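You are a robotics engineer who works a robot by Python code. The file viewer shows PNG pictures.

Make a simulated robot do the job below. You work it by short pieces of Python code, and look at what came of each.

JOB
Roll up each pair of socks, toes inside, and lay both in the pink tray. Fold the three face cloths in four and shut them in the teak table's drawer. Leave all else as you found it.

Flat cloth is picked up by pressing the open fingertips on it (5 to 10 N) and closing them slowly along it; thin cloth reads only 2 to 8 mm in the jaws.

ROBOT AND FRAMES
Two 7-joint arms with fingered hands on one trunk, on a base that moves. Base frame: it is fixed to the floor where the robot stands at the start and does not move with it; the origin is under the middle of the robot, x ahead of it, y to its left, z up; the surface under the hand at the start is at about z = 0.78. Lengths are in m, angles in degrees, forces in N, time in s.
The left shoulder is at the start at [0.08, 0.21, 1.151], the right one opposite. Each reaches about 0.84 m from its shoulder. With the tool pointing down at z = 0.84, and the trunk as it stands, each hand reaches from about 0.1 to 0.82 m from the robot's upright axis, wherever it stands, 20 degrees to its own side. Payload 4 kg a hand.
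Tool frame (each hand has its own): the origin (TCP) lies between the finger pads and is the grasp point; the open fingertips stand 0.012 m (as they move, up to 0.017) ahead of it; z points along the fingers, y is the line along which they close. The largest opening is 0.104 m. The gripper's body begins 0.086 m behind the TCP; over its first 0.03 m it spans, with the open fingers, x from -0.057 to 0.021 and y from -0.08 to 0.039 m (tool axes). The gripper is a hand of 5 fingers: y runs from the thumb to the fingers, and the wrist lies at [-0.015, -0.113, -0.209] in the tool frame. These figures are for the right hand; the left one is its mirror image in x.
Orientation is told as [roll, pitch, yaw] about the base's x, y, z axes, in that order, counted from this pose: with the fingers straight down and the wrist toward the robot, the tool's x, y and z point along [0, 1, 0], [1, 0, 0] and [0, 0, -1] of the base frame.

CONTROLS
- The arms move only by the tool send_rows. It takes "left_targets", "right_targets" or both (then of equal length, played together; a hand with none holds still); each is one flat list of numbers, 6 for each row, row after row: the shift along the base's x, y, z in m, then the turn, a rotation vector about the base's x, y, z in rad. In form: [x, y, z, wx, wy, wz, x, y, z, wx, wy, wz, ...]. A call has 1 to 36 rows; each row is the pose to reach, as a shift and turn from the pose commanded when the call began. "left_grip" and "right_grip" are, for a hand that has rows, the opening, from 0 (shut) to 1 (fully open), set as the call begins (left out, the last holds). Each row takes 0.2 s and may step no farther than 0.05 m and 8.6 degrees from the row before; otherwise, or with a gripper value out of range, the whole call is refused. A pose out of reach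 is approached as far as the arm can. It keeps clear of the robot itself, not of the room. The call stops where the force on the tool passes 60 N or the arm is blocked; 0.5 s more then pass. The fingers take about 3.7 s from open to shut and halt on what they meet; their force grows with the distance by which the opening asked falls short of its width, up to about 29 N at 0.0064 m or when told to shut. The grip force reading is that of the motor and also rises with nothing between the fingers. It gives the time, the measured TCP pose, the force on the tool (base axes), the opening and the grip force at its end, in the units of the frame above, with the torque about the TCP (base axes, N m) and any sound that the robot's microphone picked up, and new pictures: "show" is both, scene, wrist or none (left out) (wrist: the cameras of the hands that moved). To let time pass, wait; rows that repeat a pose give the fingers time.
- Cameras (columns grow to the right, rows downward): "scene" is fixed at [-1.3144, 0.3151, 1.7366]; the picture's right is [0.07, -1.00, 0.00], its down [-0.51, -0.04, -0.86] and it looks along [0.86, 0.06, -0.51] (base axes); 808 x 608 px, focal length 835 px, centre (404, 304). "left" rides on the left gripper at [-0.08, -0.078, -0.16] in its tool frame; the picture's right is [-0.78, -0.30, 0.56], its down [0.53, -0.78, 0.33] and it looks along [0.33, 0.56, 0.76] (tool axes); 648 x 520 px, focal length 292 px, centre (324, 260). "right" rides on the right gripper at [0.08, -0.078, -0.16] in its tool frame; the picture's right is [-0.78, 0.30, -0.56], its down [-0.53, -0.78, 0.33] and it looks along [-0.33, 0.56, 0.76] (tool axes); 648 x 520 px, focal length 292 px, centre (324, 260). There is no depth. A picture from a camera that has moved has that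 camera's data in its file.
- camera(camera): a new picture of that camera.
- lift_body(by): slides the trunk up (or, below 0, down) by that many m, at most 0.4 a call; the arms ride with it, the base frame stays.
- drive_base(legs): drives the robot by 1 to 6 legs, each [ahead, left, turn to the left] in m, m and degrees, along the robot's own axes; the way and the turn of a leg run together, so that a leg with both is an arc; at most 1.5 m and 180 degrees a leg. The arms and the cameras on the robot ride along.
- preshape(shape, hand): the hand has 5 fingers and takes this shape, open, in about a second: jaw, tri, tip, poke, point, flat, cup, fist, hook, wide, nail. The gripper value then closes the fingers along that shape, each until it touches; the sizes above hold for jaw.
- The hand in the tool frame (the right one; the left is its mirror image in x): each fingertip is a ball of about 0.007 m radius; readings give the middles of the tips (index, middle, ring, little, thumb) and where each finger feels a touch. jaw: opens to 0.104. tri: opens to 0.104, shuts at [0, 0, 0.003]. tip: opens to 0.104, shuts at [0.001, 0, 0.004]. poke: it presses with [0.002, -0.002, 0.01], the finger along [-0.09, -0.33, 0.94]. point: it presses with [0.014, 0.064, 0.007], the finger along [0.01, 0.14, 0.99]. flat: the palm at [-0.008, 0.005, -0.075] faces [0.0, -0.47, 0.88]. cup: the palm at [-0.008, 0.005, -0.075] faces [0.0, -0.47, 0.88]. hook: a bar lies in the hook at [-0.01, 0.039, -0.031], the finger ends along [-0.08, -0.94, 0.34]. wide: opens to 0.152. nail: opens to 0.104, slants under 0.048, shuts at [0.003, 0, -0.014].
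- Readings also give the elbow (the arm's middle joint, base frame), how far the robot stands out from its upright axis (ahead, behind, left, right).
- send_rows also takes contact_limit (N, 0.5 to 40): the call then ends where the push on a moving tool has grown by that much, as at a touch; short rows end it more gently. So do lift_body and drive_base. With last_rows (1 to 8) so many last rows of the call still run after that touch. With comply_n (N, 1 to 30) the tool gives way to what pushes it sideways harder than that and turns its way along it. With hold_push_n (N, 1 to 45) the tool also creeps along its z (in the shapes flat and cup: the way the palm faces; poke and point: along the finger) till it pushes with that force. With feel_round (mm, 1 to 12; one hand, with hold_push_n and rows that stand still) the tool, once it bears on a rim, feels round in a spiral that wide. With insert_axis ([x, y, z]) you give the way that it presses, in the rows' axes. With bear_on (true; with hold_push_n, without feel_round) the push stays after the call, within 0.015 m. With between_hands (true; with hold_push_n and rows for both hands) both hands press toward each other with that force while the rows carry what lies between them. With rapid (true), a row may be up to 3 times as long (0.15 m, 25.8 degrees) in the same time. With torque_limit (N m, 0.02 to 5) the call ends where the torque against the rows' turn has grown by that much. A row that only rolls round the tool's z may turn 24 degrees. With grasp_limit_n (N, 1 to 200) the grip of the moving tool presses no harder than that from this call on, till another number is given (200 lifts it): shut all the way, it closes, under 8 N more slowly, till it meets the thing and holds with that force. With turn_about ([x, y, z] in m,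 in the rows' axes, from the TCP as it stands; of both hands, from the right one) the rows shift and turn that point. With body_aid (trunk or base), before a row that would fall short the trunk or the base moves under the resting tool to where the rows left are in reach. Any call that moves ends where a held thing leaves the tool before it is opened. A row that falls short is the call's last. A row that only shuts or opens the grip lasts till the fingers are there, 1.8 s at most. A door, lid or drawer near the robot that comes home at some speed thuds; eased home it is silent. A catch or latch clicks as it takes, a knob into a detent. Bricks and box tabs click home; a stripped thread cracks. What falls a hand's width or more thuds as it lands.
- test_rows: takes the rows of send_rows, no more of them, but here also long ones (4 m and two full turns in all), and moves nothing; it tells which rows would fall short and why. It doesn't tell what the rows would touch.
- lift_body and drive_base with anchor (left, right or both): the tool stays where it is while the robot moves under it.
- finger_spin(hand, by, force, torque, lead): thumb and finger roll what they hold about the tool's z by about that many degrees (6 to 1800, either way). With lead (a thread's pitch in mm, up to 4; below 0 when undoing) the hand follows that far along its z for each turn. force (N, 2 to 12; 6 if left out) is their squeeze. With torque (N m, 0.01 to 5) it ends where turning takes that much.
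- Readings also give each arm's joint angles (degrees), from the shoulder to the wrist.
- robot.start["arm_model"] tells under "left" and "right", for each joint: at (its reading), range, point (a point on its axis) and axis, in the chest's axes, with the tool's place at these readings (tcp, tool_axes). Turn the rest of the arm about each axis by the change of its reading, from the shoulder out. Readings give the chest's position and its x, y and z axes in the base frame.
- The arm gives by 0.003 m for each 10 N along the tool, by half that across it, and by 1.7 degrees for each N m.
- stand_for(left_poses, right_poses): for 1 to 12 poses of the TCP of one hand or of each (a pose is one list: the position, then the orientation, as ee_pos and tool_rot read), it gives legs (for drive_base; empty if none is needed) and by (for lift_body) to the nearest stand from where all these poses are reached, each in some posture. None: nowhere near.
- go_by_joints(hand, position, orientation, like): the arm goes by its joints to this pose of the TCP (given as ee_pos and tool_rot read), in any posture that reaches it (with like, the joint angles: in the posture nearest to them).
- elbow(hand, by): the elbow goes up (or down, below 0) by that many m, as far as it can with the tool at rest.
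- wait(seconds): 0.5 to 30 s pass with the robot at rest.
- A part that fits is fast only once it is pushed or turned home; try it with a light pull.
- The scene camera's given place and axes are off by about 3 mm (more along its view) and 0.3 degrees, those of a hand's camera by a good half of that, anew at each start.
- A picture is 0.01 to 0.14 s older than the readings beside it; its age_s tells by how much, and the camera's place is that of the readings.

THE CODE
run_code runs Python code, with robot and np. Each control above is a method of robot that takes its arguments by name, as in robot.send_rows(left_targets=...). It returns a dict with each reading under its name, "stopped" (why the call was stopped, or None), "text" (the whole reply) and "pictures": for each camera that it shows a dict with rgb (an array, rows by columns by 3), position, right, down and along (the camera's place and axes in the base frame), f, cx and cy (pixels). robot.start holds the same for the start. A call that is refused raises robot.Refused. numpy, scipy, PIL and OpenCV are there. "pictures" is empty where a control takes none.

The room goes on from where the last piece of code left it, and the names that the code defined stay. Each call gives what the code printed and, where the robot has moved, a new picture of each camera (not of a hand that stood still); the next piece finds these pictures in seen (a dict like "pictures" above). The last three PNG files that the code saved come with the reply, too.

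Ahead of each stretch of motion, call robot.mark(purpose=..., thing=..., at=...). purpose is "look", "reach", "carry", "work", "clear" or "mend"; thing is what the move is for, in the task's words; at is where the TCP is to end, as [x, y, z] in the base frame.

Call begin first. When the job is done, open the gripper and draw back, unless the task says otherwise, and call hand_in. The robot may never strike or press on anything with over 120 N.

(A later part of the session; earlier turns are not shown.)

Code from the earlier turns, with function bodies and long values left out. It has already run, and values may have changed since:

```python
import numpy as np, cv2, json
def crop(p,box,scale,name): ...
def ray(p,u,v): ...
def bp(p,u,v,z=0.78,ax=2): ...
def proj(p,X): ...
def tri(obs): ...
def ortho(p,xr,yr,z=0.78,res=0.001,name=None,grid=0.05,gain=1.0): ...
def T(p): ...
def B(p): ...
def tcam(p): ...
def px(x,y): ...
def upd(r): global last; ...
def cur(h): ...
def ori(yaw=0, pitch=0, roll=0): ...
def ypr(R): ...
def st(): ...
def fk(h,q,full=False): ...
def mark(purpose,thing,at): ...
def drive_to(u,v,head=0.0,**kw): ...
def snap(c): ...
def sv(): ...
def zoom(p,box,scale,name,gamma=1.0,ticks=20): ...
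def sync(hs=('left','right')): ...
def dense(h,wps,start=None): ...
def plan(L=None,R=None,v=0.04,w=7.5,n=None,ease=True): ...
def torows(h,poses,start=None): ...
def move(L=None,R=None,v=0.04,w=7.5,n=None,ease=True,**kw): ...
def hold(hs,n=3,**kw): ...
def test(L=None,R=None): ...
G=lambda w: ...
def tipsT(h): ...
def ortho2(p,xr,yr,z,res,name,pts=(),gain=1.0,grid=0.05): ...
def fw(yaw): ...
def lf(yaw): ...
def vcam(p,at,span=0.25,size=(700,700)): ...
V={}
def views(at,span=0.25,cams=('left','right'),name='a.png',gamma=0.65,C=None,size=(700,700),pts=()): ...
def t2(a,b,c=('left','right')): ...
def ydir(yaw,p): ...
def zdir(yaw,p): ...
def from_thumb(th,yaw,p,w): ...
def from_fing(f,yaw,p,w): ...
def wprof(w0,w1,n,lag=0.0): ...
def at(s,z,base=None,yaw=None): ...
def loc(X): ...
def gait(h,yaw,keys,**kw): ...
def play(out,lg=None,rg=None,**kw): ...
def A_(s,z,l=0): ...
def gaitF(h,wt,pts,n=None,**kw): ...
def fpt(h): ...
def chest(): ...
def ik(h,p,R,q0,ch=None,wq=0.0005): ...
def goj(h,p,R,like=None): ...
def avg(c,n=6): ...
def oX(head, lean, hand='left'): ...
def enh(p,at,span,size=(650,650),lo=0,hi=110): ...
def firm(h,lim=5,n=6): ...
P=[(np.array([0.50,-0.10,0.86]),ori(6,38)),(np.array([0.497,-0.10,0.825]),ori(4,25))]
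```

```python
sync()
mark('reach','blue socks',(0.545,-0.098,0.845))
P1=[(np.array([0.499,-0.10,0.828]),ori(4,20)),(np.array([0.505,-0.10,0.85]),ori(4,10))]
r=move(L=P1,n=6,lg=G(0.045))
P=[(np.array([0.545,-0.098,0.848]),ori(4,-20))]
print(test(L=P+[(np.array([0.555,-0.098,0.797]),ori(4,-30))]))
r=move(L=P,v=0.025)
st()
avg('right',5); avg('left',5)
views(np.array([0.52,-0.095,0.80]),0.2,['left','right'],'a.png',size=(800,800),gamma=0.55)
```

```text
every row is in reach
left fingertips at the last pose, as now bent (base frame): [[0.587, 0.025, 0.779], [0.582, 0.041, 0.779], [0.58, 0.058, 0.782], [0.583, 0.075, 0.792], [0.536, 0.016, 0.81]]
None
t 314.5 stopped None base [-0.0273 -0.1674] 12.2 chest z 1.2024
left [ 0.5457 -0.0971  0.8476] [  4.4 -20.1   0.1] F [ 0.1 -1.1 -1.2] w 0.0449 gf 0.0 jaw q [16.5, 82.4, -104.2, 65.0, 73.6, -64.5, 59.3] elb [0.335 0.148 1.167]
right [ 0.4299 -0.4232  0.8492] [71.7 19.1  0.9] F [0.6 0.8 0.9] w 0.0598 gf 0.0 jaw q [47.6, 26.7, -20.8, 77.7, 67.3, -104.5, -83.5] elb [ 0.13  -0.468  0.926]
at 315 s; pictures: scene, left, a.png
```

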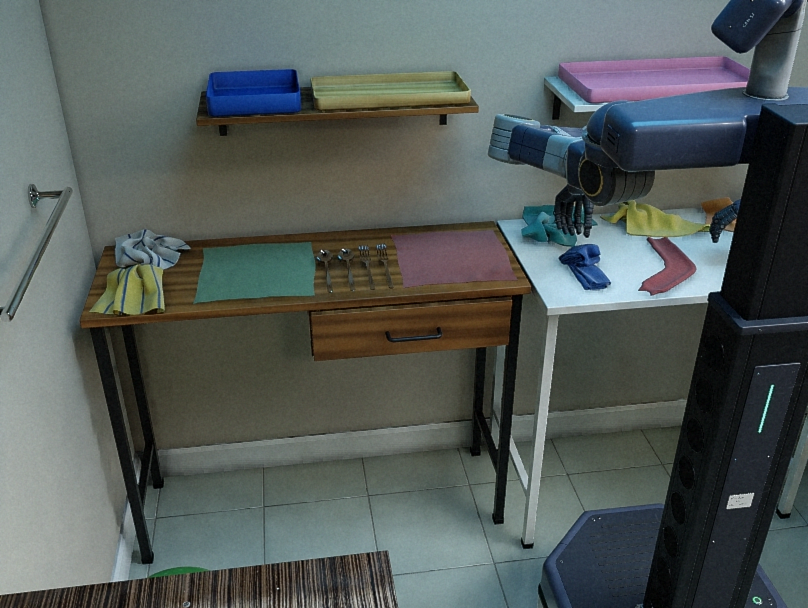

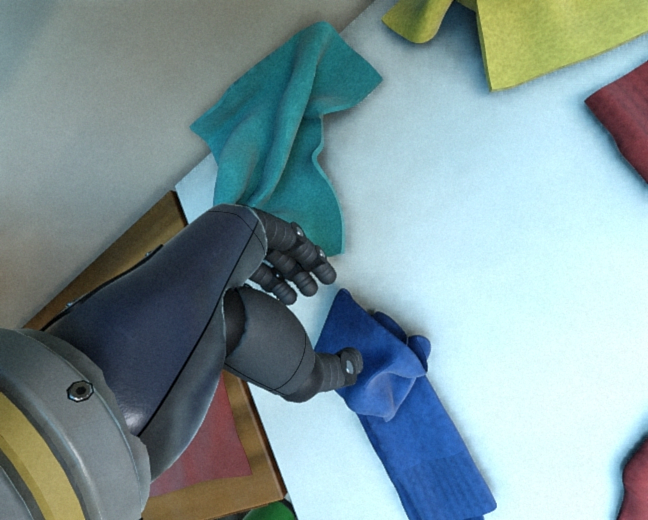

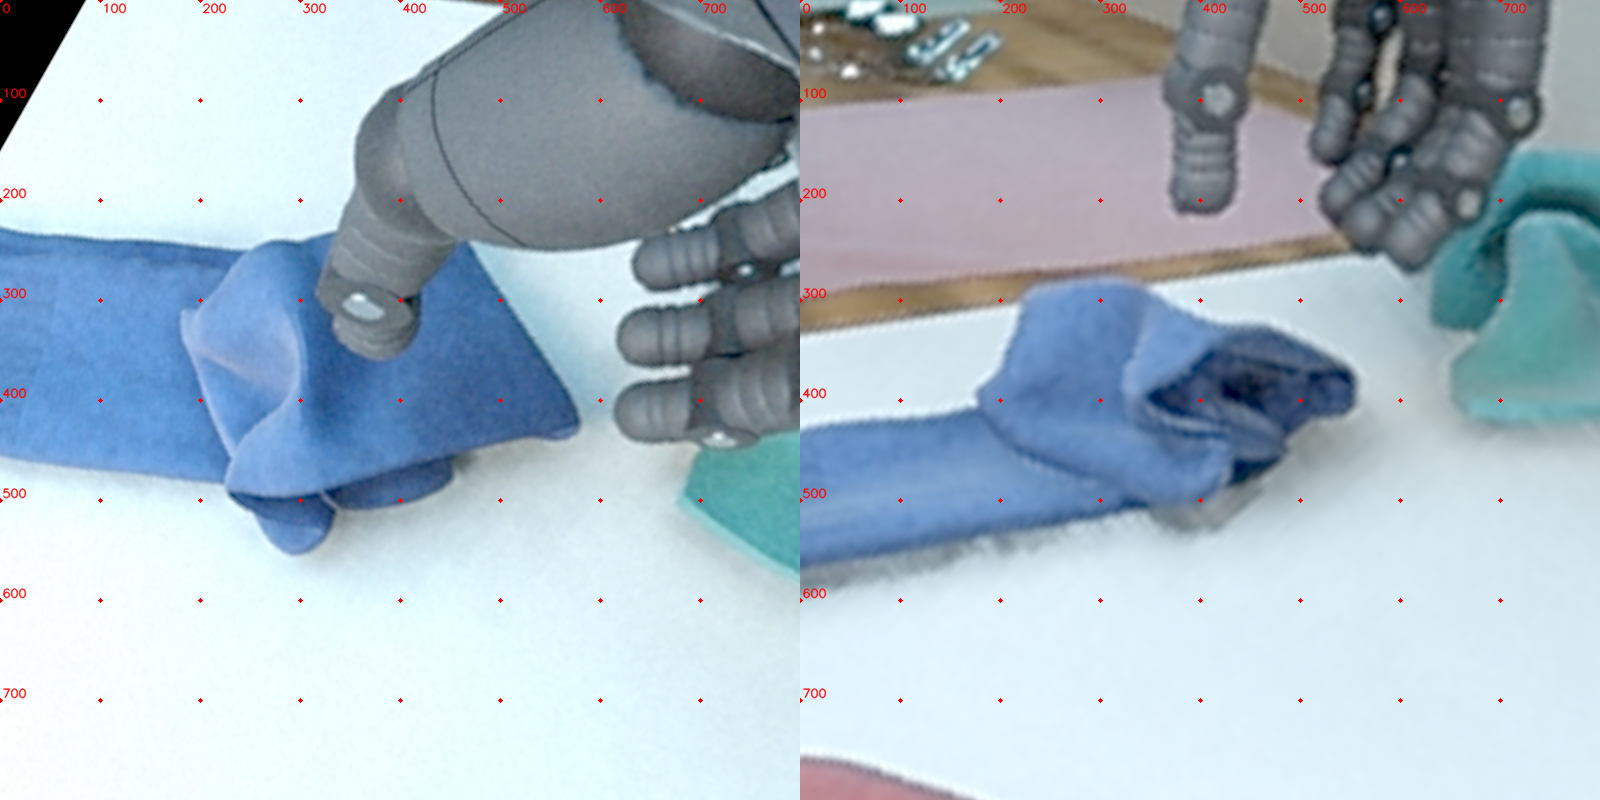

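```python
print(t2((578,425),(1352-800,392)))
print(t2((300,552),(1185-800,500)))
print(t2((232,488),(1138-800,392)))
print(t2((185,320),(980-800,400)))
for z in (0.785,0.795):
    print(z,[bp(V[0] if not isinstance(V,dict) else V['left'],*p,z).round(3) for p in [(578,425),(470,245),(525,335)]])
print(tipsT('left'))
```

```text
[ 0.5656 -0.0914  0.7937] err 0.0002
[ 0.5656 -0.0914  0.7937]
[ 0.5002 -0.1339  0.791 ] err 0.0025
[ 0.5002 -0.1339  0.791 ]
[ 0.4883 -0.129   0.8185] err 0.0001
[ 0.4883 -0.129   0.8185]
[ 0.4644 -0.0865  0.8065] err 0.0009
[ 0.4644 -0.0865  0.8065]
0.785 [array([ 0.566, -0.088,  0.785]), array([ 0.53 , -0.04 ,  0.785]), array([ 0.549, -0.065,  0.785])]
0.795 [array([ 0.565, -0.092,  0.795]), array([ 0.53 , -0.045,  0.795]), array([ 0.549, -0.069,  0.795])]
[[ 0.5717 -0.1019  0.8337]
 [ 0.5713 -0.0847  0.8327]
 [ 0.5717 -0.0666  0.8376]
 [ 0.577  -0.0518  0.8471]
 [ 0.5155 -0.0993  0.8559]]
at 315 s; pictures: none, as the robot has not moved
```

```python
sync()
YW=33; mid=np.array([0.5505,-0.072,0.0])
def Fp(s,z): 
    p=mid+s*fw(YW); p[2]=z; return p
a=from_fing(Fp(0.016,0.815),YW,-32,0.045); b=from_fing(Fp(0.015,0.7895),YW,-35,0.045)
print(a,b)
print(test(L=[a,b,from_fing(Fp(-0.004,0.789),YW,-33,0.005)]))
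```

```text
[ 0.5444 -0.076   0.8343] [ 0.5444 -0.076   0.81  ]
Traceback (most recent call last):
  File "code89", line 7, in <module>
    print(test(L=[a,b,from_fing(Fp(-0.004,0.789),YW,-33,0.005)]))
          ~~~~^^^^^^^^^^^^^^^^^^^^^^^^^^^^^^^^^^^^^^^^^^^^^^^^^^
  File "code8", line 67, in test
    if x is not None: a[h+'_targets']=torows(h,x)
                                      ~~~~~~^^^^^
  File "code8", line 41, in torows
    for p,R in poses:
        ^^^
ValueError: too many values to unpack (expected 2)
at 315 s; pictures: none, as the robot has not moved
```

```python
def PF(f,yaw,p,w): return (from_fing(f,yaw,p,w),ori(yaw,p))
def PT(f,yaw,p,w): return (from_thumb(f,yaw,p,w),ori(yaw,p))
a=PF(Fp(0.016,0.815),YW,-30,0.045); b=PF(Fp(0.015,0.7895),YW,-33,0.045)
t=test(L=[a,b,PF(Fp(-0.004,0.789),YW,-33,0.005)])
print(t)
```

```text
every row is in reach
left fingertips at the last pose, as now bent (base frame): [[0.565, 0.052, 0.779], [0.553, 0.064, 0.779], [0.543, 0.078, 0.782], [0.539, 0.094, 0.791], [0.526, 0.021, 0.812]]
None
at 315 s; pictures: scene
```

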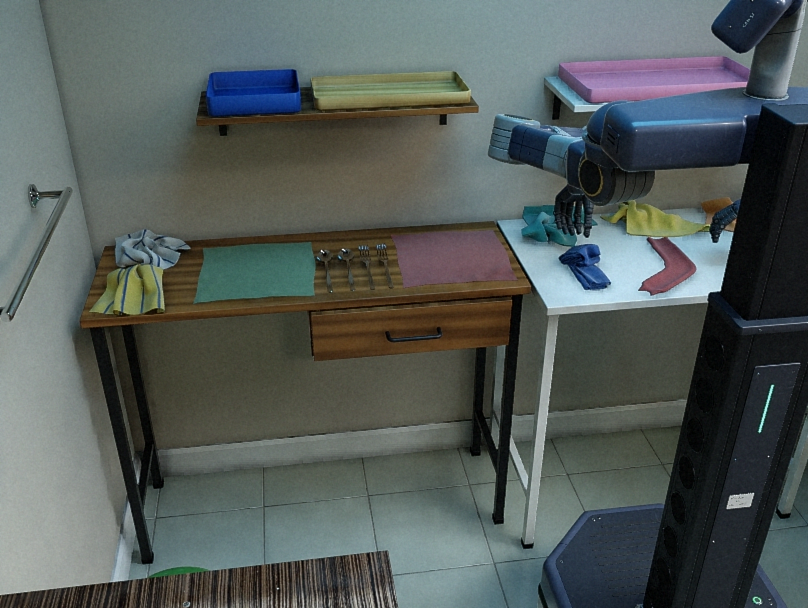

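```python
sync()
mark('reach','blue socks',tuple(from_fing(Fp(-0.004,0.789),YW,-33,0.005)))
r=move(L=[a,b],v=0.02)
print(tipsT('left'))
r=gaitF('left',0.0,[(Fp(0.004,0.7885),-34,YW),(Fp(-0.005,0.789),-33,YW)])
firm('left')
st(); print(tipsT('left'))
avg('right',5); avg('left',5)
views(np.array([0.53,-0.085,0.80]),0.2,['left','right'],'a.png',size=(800,800),gamma=0.55)
```

```text
[[ 0.5655 -0.0701  0.7906]
 [ 0.5566 -0.0554  0.7893]
 [ 0.5491 -0.0387  0.7937]
 [ 0.5483 -0.0221  0.8015]
 [ 0.52   -0.0913  0.8245]]
left grip 11.9 0.0 [[-0.0066, 0.0047, 0.0052], [0.0116, 0.0032, 0.0062], [0.0273, -0.0002, 0.0003], [0.0429, 0.0011, -0.0121], [0.0007, -0.0124, 0.0054]]
t 318.9 stopped None base [-0.0273 -0.1674] 12.2 chest z 1.2012
left [ 0.5427 -0.0765  0.7969] [ 32.9 -32.7   0. ] F [ 0.7 -0.9 -0.1] w 0.0 gf 11.9 jaw q [14.4, 74.9, -100.8, 49.6, 80.7, -70.5, 71.7] elb [0.331 0.135 1.127]
right [ 0.4298 -0.4231  0.849 ] [71.7 19.1  0.9] F [0.6 0.8 1. ] w 0.0598 gf 0.1 jaw q [47.6, 26.8, -20.8, 77.7, 67.3, -104.6, -83.4] elb [ 0.13  -0.469  0.925]
[[ 0.5473 -0.0814  0.79  ]
 [ 0.5359 -0.0671  0.79  ]
 [ 0.5276 -0.0538  0.7968]
 [ 0.5257 -0.0365  0.8065]
 [ 0.5311 -0.0832  0.7991]]
at 322 s; pictures: scene, left, a.png
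```

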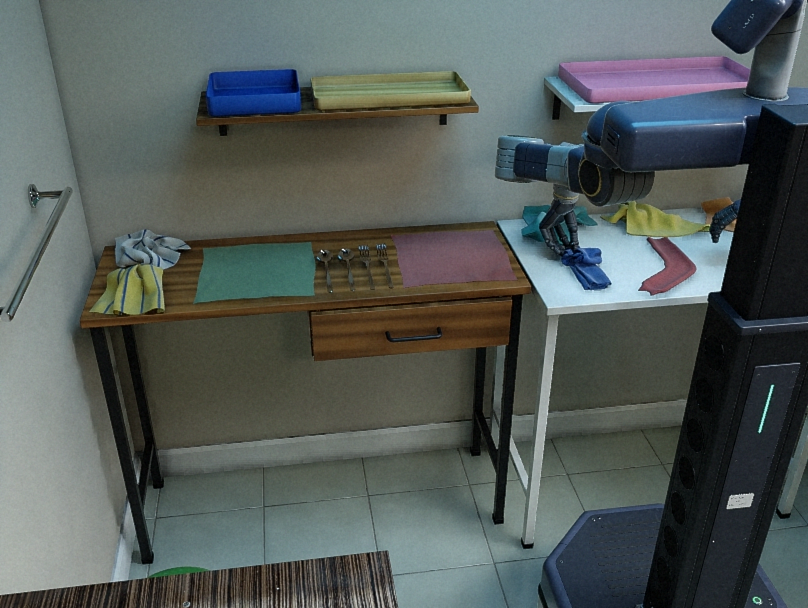

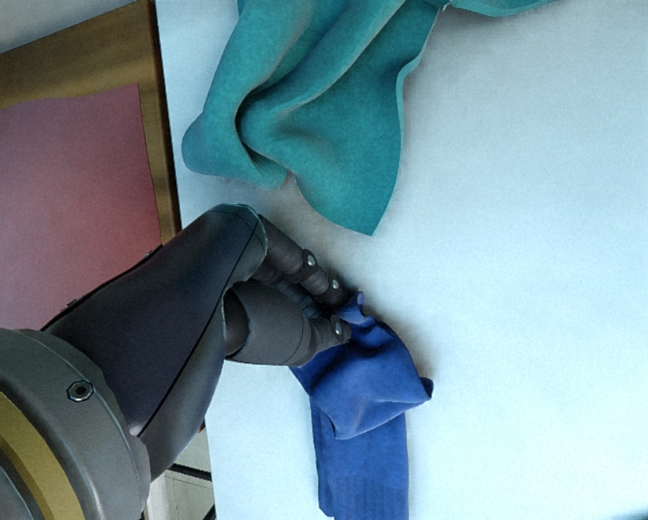

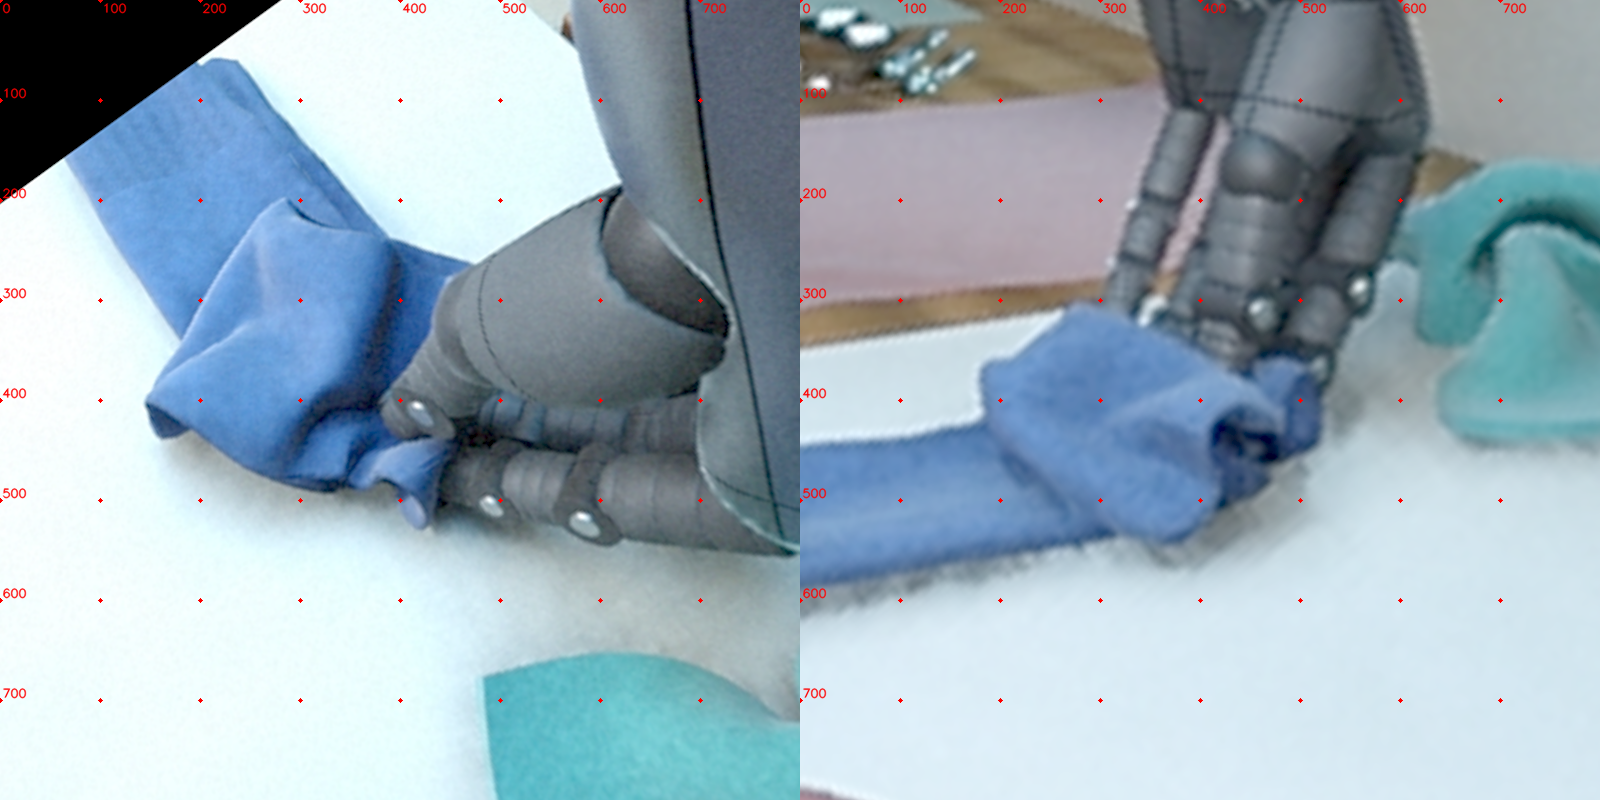

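```python
sync()
P=[(np.array([0.53,-0.08,0.83]),ori(28,-22)),(np.array([0.48,-0.085,0.93]),ori(10,0))]
mark('work','blue socks',(0.48,-0.085,0.93))
r=move(L=P,v=0.022)
st()
avg('right',5); avg('left',5)
views(np.array([0.475,-0.085,0.865]),0.24,['left','right'],'a.png',size=(800,800),gamma=0.55)
```

```text
t 324.0 stopped None base [-0.0273 -0.1674] 12.2 chest z 1.2025
left [ 0.4799 -0.0849  0.9299] [ 9.9 -0.   0. ] F [ 0.5 -1.6 -1.7] w 0.0 gf 11.8 jaw q [25.8, 95.5, -108.1, 103.2, 52.3, -72.7, 98.6] elb [0.314 0.191 1.238]
right [ 0.4298 -0.423   0.849 ] [71.7 19.1  0.9] F [0.6 1.  0.9] w 0.0598 gf 0.0 jaw q [47.6, 26.7, -20.8, 77.5, 67.2, -104.5, -83.6] elb [ 0.131 -0.468  0.926]
at 324 s; pictures: scene, left, a.png
```

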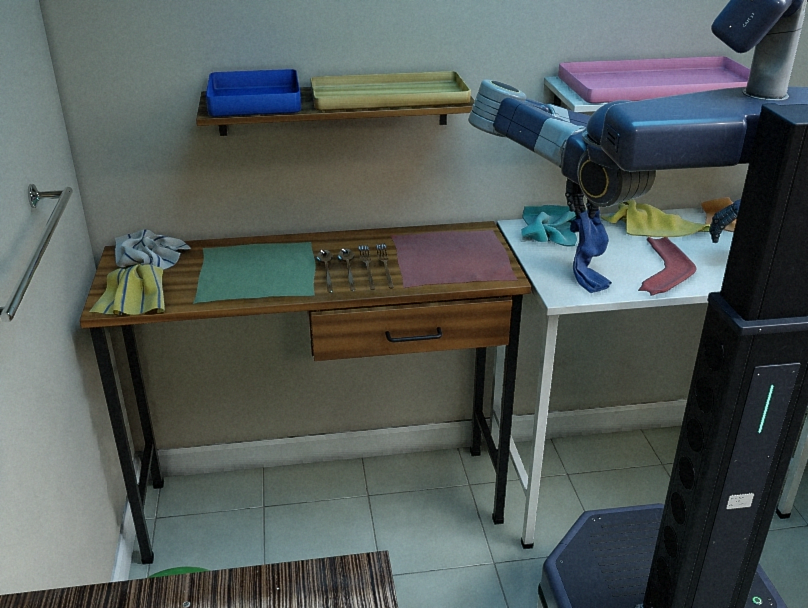

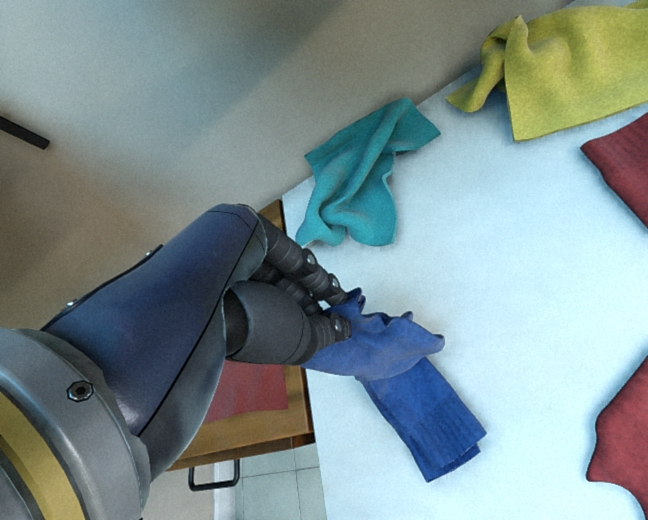

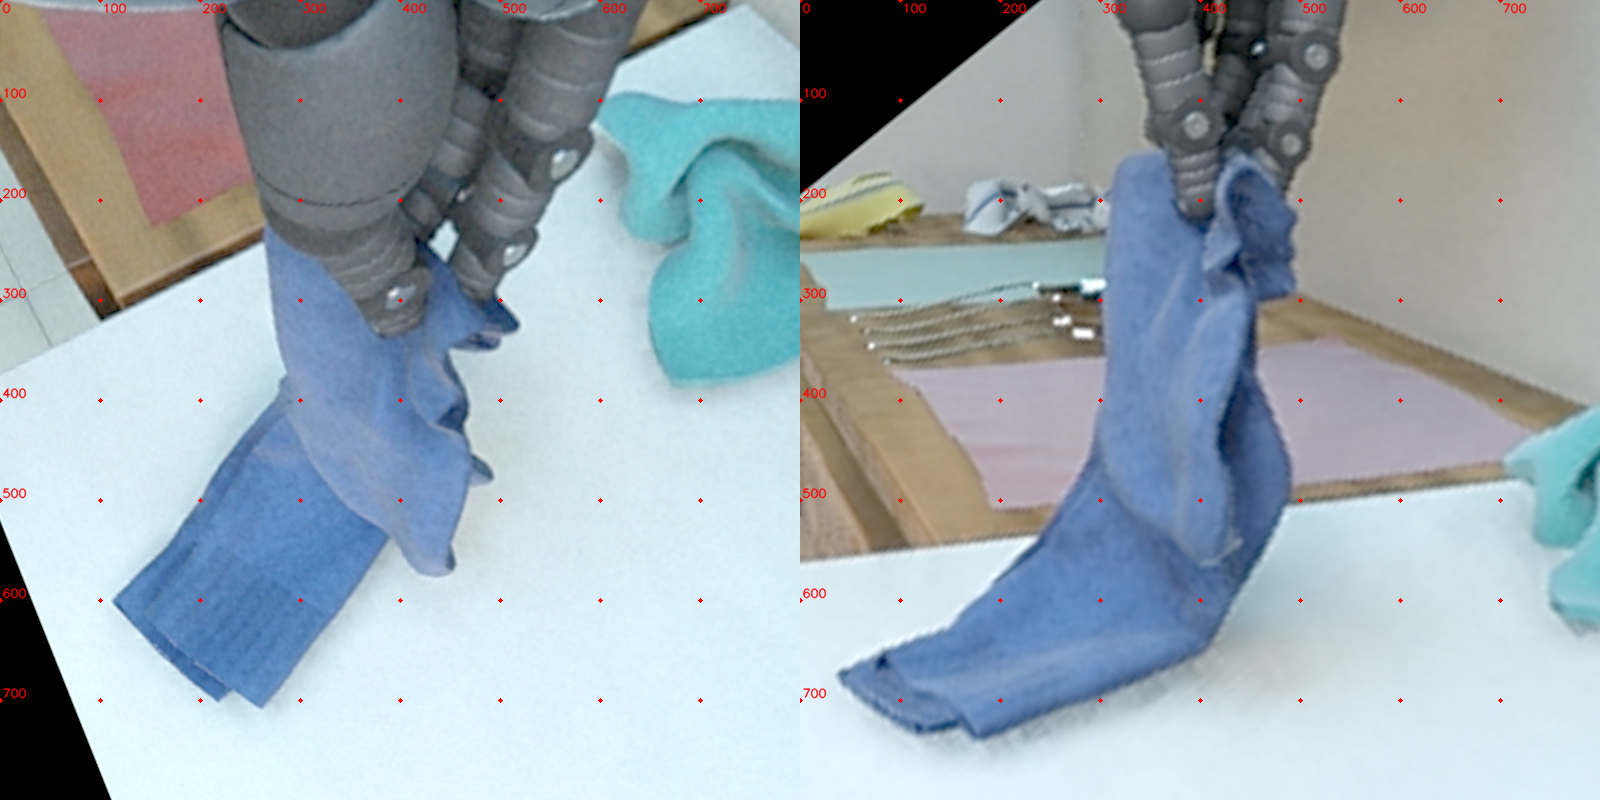

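```python
mark('work','blue socks',(0.48,-0.085,0.93))
r=robot.elbow(hand='left',by=-0.3); upd(r); sync(); st()
P=[(np.array([0.455,-0.08,1.0]),ori(-5,15)),(np.array([0.47,-0.075,1.068]),ori(-20,38)),(np.array([0.555,-0.065,1.066]),ori(-30,58))]
print(test(L=P))
P2=P+[(np.array([0.52,-0.065,1.02]),ori(-30,50)),(np.array([0.45,-0.06,0.94]),ori(-35,40)),(np.array([0.37,-0.04,0.86]),ori(-42,35))]
print(test(L=P2))
```

```text
t 326.7 stopped None base [-0.0273 -0.1674] 12.2 chest z 1.2015
left [ 0.4794 -0.086   0.9298] [ 9.8 -0.2  0.1] F [ 0.6 -1.  -1.8] w 0.0 gf 12.4 jaw q [6.9, 33.8, -39.4, 103.1, -3.4, -101.8, 41.0] elb [0.206 0.076 0.944]
right [ 0.4299 -0.4236  0.8489] [71.7 19.1  0.9] F [0.8 1.9 0.9] w 0.0598 gf 0.0 jaw q [47.6, 26.8, -20.8, 77.5, 67.3, -104.5, -83.5] elb [ 0.13  -0.469  0.925]
every row is in reach
left fingertips at the last pose, as now bent (base frame): [[0.561, 0.047, 1.069], [0.566, 0.065, 1.065], [0.564, 0.083, 1.065], [0.56, 0.1, 1.074], [0.554, 0.055, 1.056]]
None
every row is in reach
left fingertips at the last pose, as now bent (base frame): [[0.374, 0.03, 0.86], [0.381, 0.048, 0.857], [0.383, 0.065, 0.859], [0.387, 0.081, 0.871], [0.365, 0.042, 0.852]]
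None
at 328 s; pictures: scene
```

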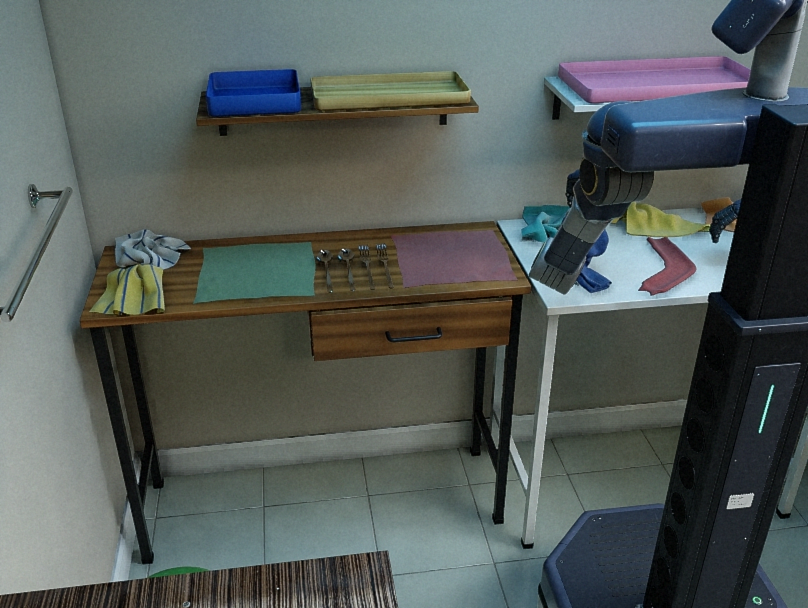

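```python
sync()
P=[(np.array([0.455,-0.08,1.0]),ori(-5,15)),(np.array([0.465,-0.07,1.066]),ori(-20,38)),(np.array([0.535,-0.06,1.066]),ori(-30,55))]
mark('work','blue socks',(0.535,-0.06,1.066))
r=move(L=P,v=0.025)
st()
avg('right',5); avg('left',3); snap('scene')
views(np.array([0.53,-0.06,0.92]),0.36,['scene','right'],'a.png',size=(800,800),gamma=0.55)
```

```text
t 331.9 stopped None base [-0.0273 -0.1675] 12.2 chest z 1.2014
left [ 0.5359 -0.059   1.0661] [-29.7  55.2  -0.5] F [-3.7 -1.8 -0.2] w 0.0 gf 11.7 jaw q [38.7, 16.1, -37.8, 111.7, 54.4, -39.7, -33.9] elb [0.1   0.096 0.909]
right [ 0.4298 -0.4231  0.8489] [71.7 19.1  0.9] F [0.8 1.7 1. ] w 0.0598 gf 0.1 jaw q [47.6, 26.8, -20.8, 77.5, 67.3, -104.5, -83.5] elb [ 0.13  -0.469  0.925]
at 334 s; pictures: scene, left, a.png
```

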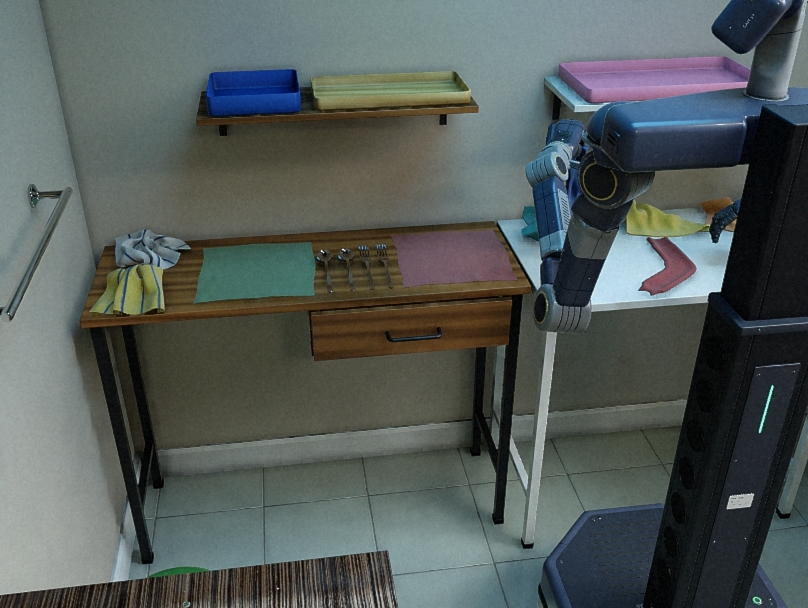

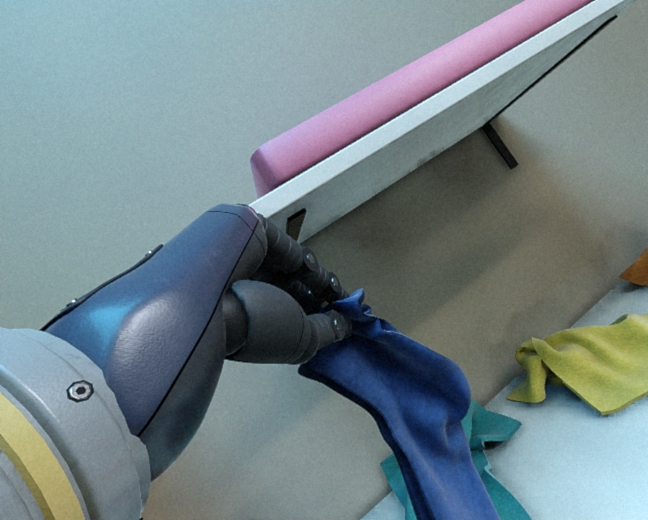

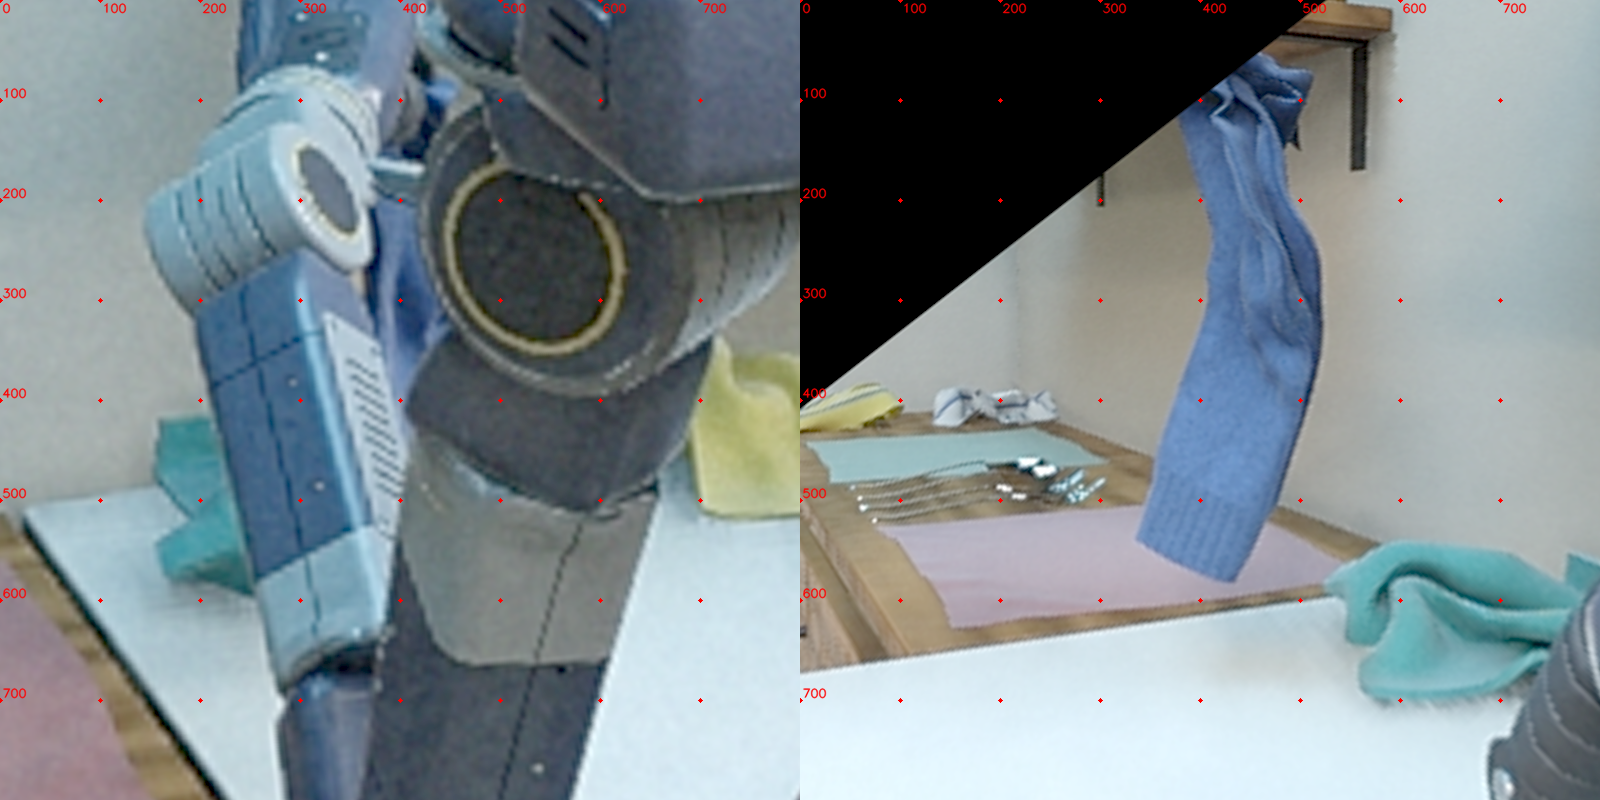

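```python
sync()
P=[(np.array([0.537,-0.045,1.04]),ori(-48,45)),(np.array([0.52,-0.05,1.018]),ori(-52,40)),(np.array([0.46,-0.075,0.995]),ori(-52,38)),(np.array([0.425,-0.085,0.955]),ori(-48,38))]
print(test(L=P))
mark('work','blue socks',(0.425,-0.085,0.955))
r=move(L=P,v=0.02)
st()
avg('right',5); avg('left',3); snap('scene')
views(np.array([0.48,-0.07,0.85]),0.3,['left','right'],'a.png',size=(800,800),gamma=0.55)
```

```text
every row is in reach
left fingertips at the last pose, as now bent (base frame): [[0.436, -0.005, 0.955], [0.445, 0.014, 0.952], [0.448, 0.031, 0.954], [0.453, 0.046, 0.966], [0.428, 0.008, 0.947]]
None
t 337.6 stopped None base [-0.0273 -0.1674] 12.2 chest z 1.201
left [ 0.4248 -0.0853  0.9547] [-48.1  37.7   0.4] F [-1.5 -0.8  0. ] w 0.0 gf 11.8 jaw q [54.1, -1.0, -43.3, 116.8, 60.5, -70.6, -55.0] elb [0.031 0.036 0.901]
right [ 0.4299 -0.4232  0.8488] [71.7 19.1  0.9] F [0.8 1.6 1. ] w 0.0598 gf 0.0 jaw q [47.5, 26.9, -20.8, 77.5, 67.3, -104.5, -83.4] elb [ 0.13  -0.469  0.925]
at 338 s; pictures: scene, left, a.png
```

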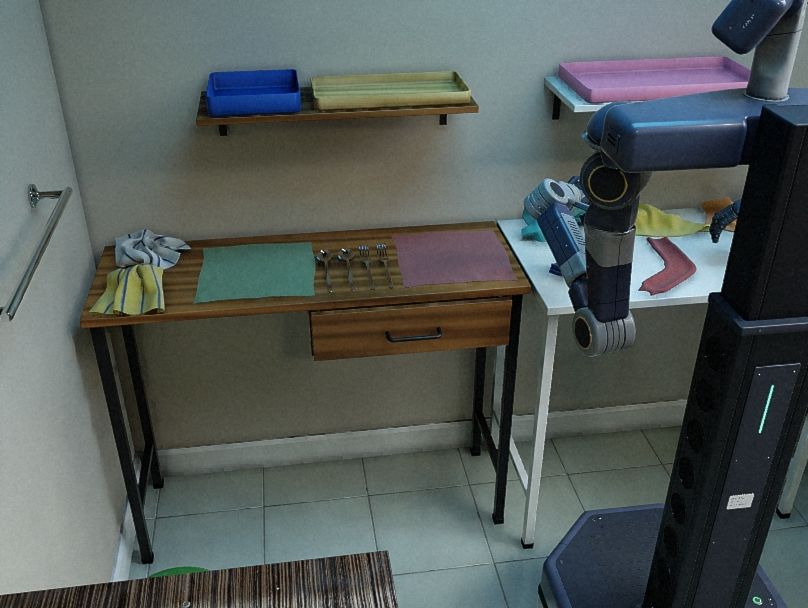

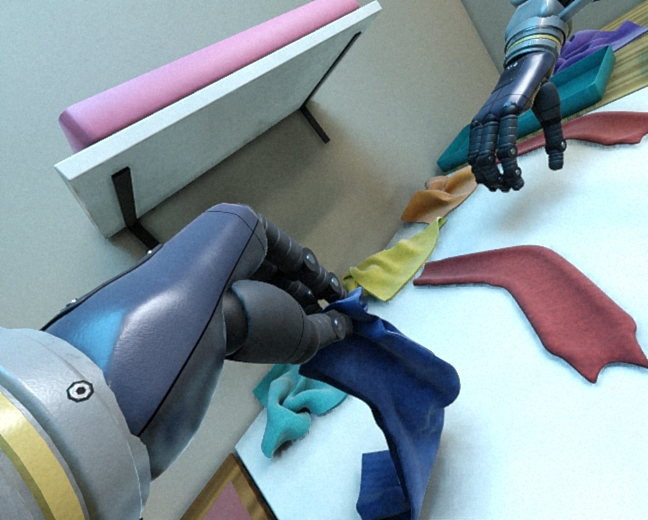

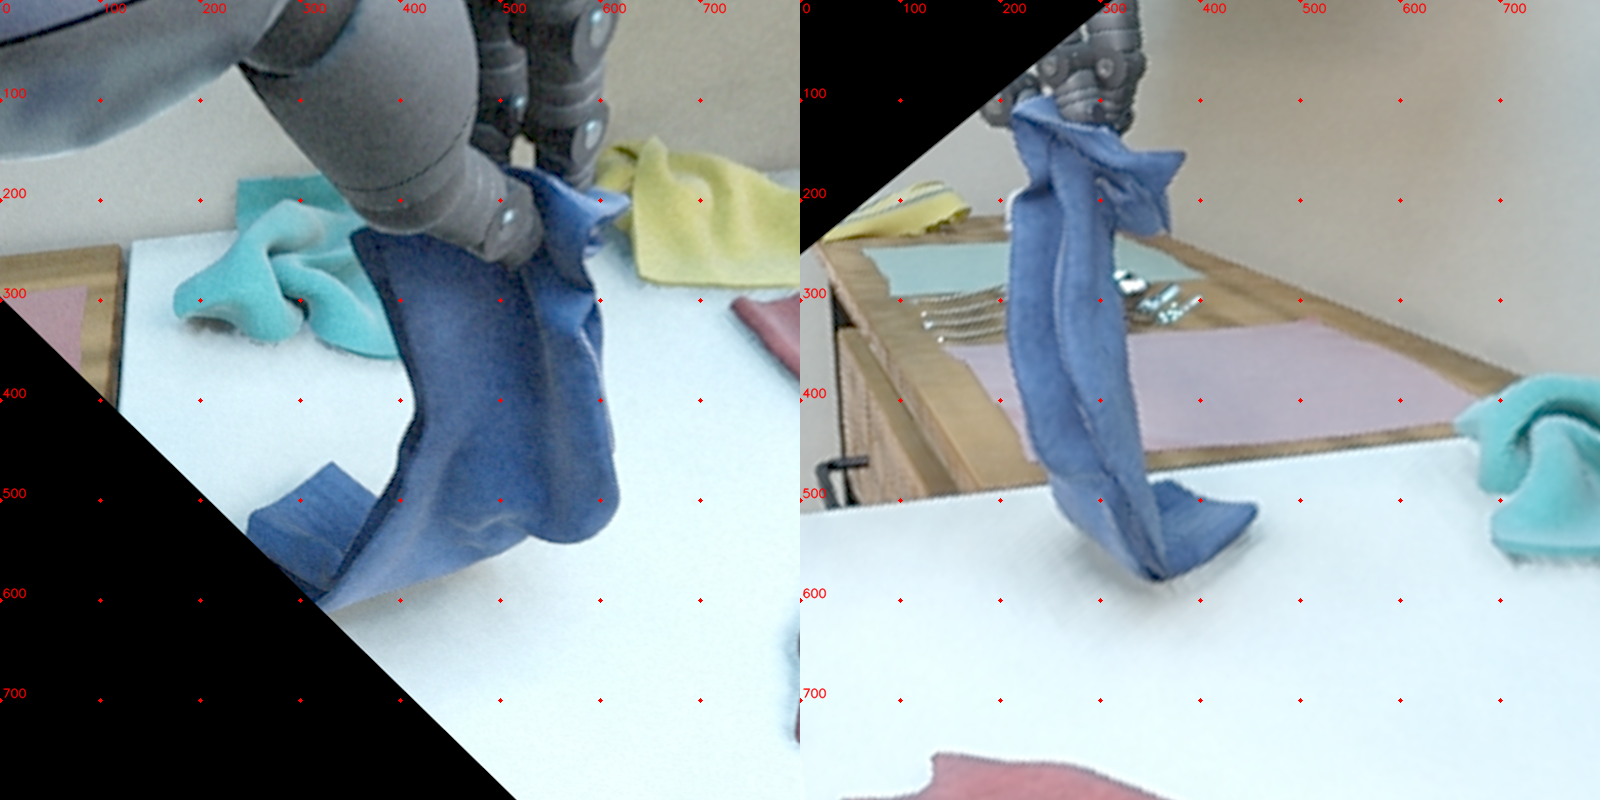

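```python
print(t2((331,462),(1255-800,507)))
print(t2((250,513),(1170-800,481)))
VR=V['right'] if isinstance(V,dict) else V[1]
print(bp(VR,1158-800,581,0.782))
print(t2((610,520),(1060-800,490)))
```

```text
[ 0.5121 -0.0454  0.7946] err 0.0012
[ 0.5121 -0.0454  0.7946]
[ 0.4875 -0.0081  0.7968] err 0.0017
[ 0.4875 -0.0081  0.7968]
[ 0.4611 -0.0754  0.782 ]
[ 0.4128 -0.1263  0.841 ] err 0.0014
[ 0.4128 -0.1263  0.841 ]
at 338 s; pictures: none, as the robot has not moved
```

```python
sync()
P=[(np.array([0.44,-0.087,0.925]),ori(-42,42)),(np.array([0.43,-0.088,0.89]),ori(-36,50))]
print(test(L=P))
mark('work','blue socks',(0.43,-0.088,0.89))
r=move(L=P,v=0.02)
st()
avg('right',5); avg('left',3); snap('scene')
views(np.array([0.47,-0.08,0.83]),0.28,['left','right'],'a.png',size=(800,800),gamma=0.55)
```

```text
every row is in reach
left fingertips at the last pose, as now bent (base frame): [[0.444, -0.005, 0.893], [0.448, 0.014, 0.889], [0.449, 0.032, 0.889], [0.448, 0.048, 0.899], [0.436, 0.005, 0.882]]
None
t 339.5 stopped None base [-0.0273 -0.1674] 12.2 chest z 1.201
left [ 0.4299 -0.0883  0.8903] [-36.1  50.2   0.3] F [-1.7 -1.2  0.4] w 0.0 gf 11.2 jaw q [58.1, -23.2, -36.2, 106.4, 74.9, -59.4, -91.6] elb [-0.025 -0.063  0.932]
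right [ 0.4298 -0.4234  0.8488] [71.7 19.1  0.9] F [0.6 1.7 0.8] w 0.0598 gf 0.1 jaw q [47.5, 26.9, -20.8, 77.4, 67.3, -104.5, -83.4] elb [ 0.131 -0.469  0.925]
at 340 s; pictures: scene, left, a.png
```

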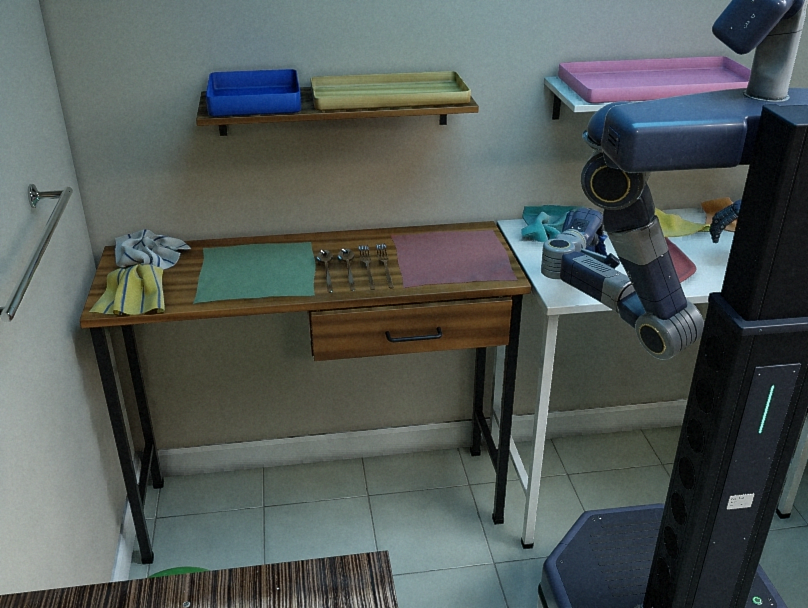

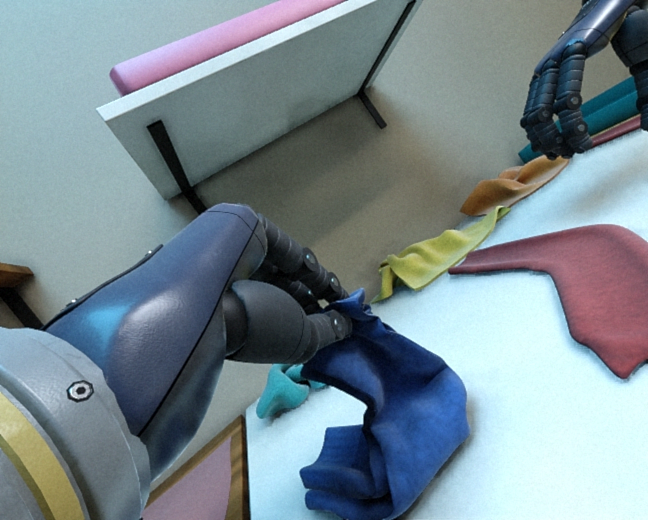

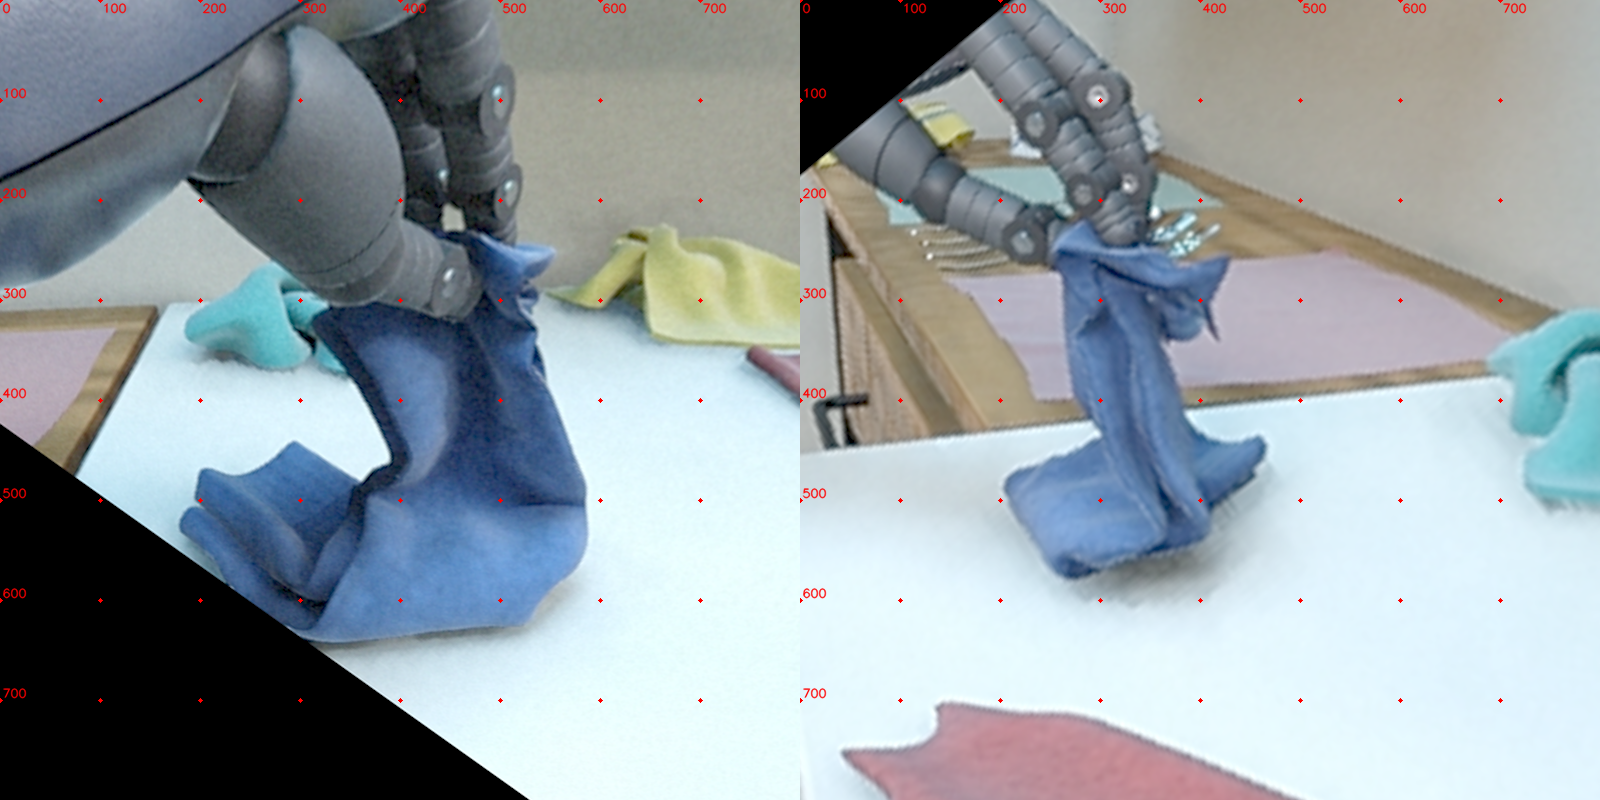

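```python
sync()
PL=[(np.array([0.385,-0.105,0.905]),ori(-36,48)),(np.array([0.335,-0.112,0.88]),ori(-34,46)),(np.array([0.305,-0.10,0.845]),ori(-32,46))]
PR=[(np.array([0.46,-0.33,0.855]),ori(80,16)),(np.array([0.49,-0.2,0.86]),ori(88,12))]
print(test(L=PL))
print(test(R=PR+[(np.array([0.475,-0.045,0.84]),ori(90,10)),(np.array([0.475,-0.045,0.795]),ori(90,8)),(np.array([0.545,-0.05,0.795]),ori(75,8))]))
```

```text
every row is in reach
left fingertips at the last pose, as now bent (base frame): [[0.326, -0.043, 0.847], [0.328, -0.023, 0.844], [0.328, -0.006, 0.844], [0.327, 0.01, 0.854], [0.316, -0.034, 0.836]]
None
every row is in reach
right fingertips at the last pose, as now bent (base frame): [[0.539, 0.106, 0.796], [0.555, 0.105, 0.796], [0.572, 0.105, 0.8], [0.587, 0.105, 0.813], [0.541, 0.032, 0.787]]
None
at 340 s; pictures: scene
```

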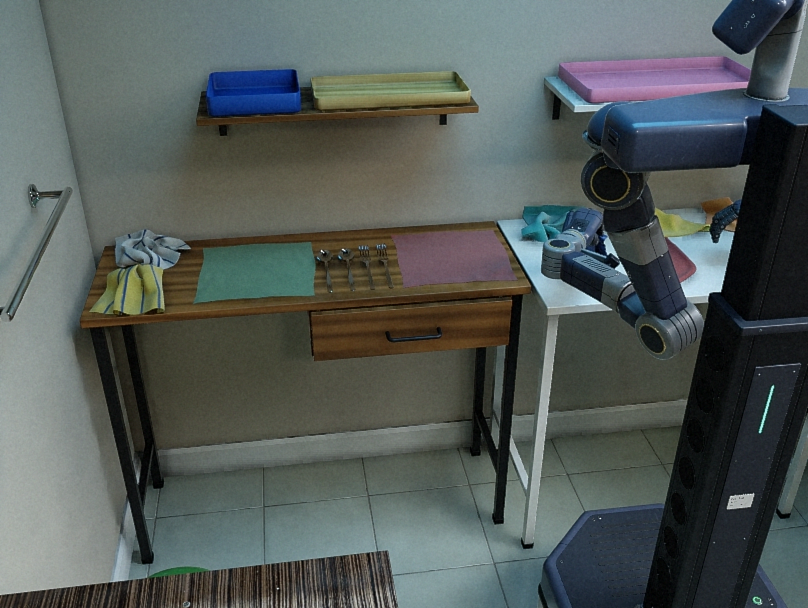

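```python
mark('work','blue socks',(0.305,-0.10,0.845))
r=move(L=PL,R=PR,v=0.028,rg=G(0.02))
st()
avg('right',5); avg('left',3); snap('scene')
views(np.array([0.42,-0.08,0.80]),0.3,['left','right'],'a.png',size=(800,800),gamma=0.55)
```

```text
t 342.9 stopped None base [-0.0273 -0.1674] 12.2 chest z 1.2016
left [ 0.3049 -0.0999  0.8451] [-31.9  46.   -0.5] F [-1.3 -1.9  1.2] w 0.0 gf 11.7 jaw q [19.1, -45.1, -6.5, 112.6, 97.5, -45.9, -114.2] elb [-0.16  -0.028  1.004]
right [ 0.4896 -0.1993  0.8601] [88.  11.9  0. ] F [-2.5  1.2  1.1] w 0.0199 gf 0.1 jaw q [15.4, 38.6, -31.0, 69.3, 65.7, -86.5, -69.5] elb [ 0.22  -0.432  0.957]
at 343 s; pictures: scene, right, left, a.png
```

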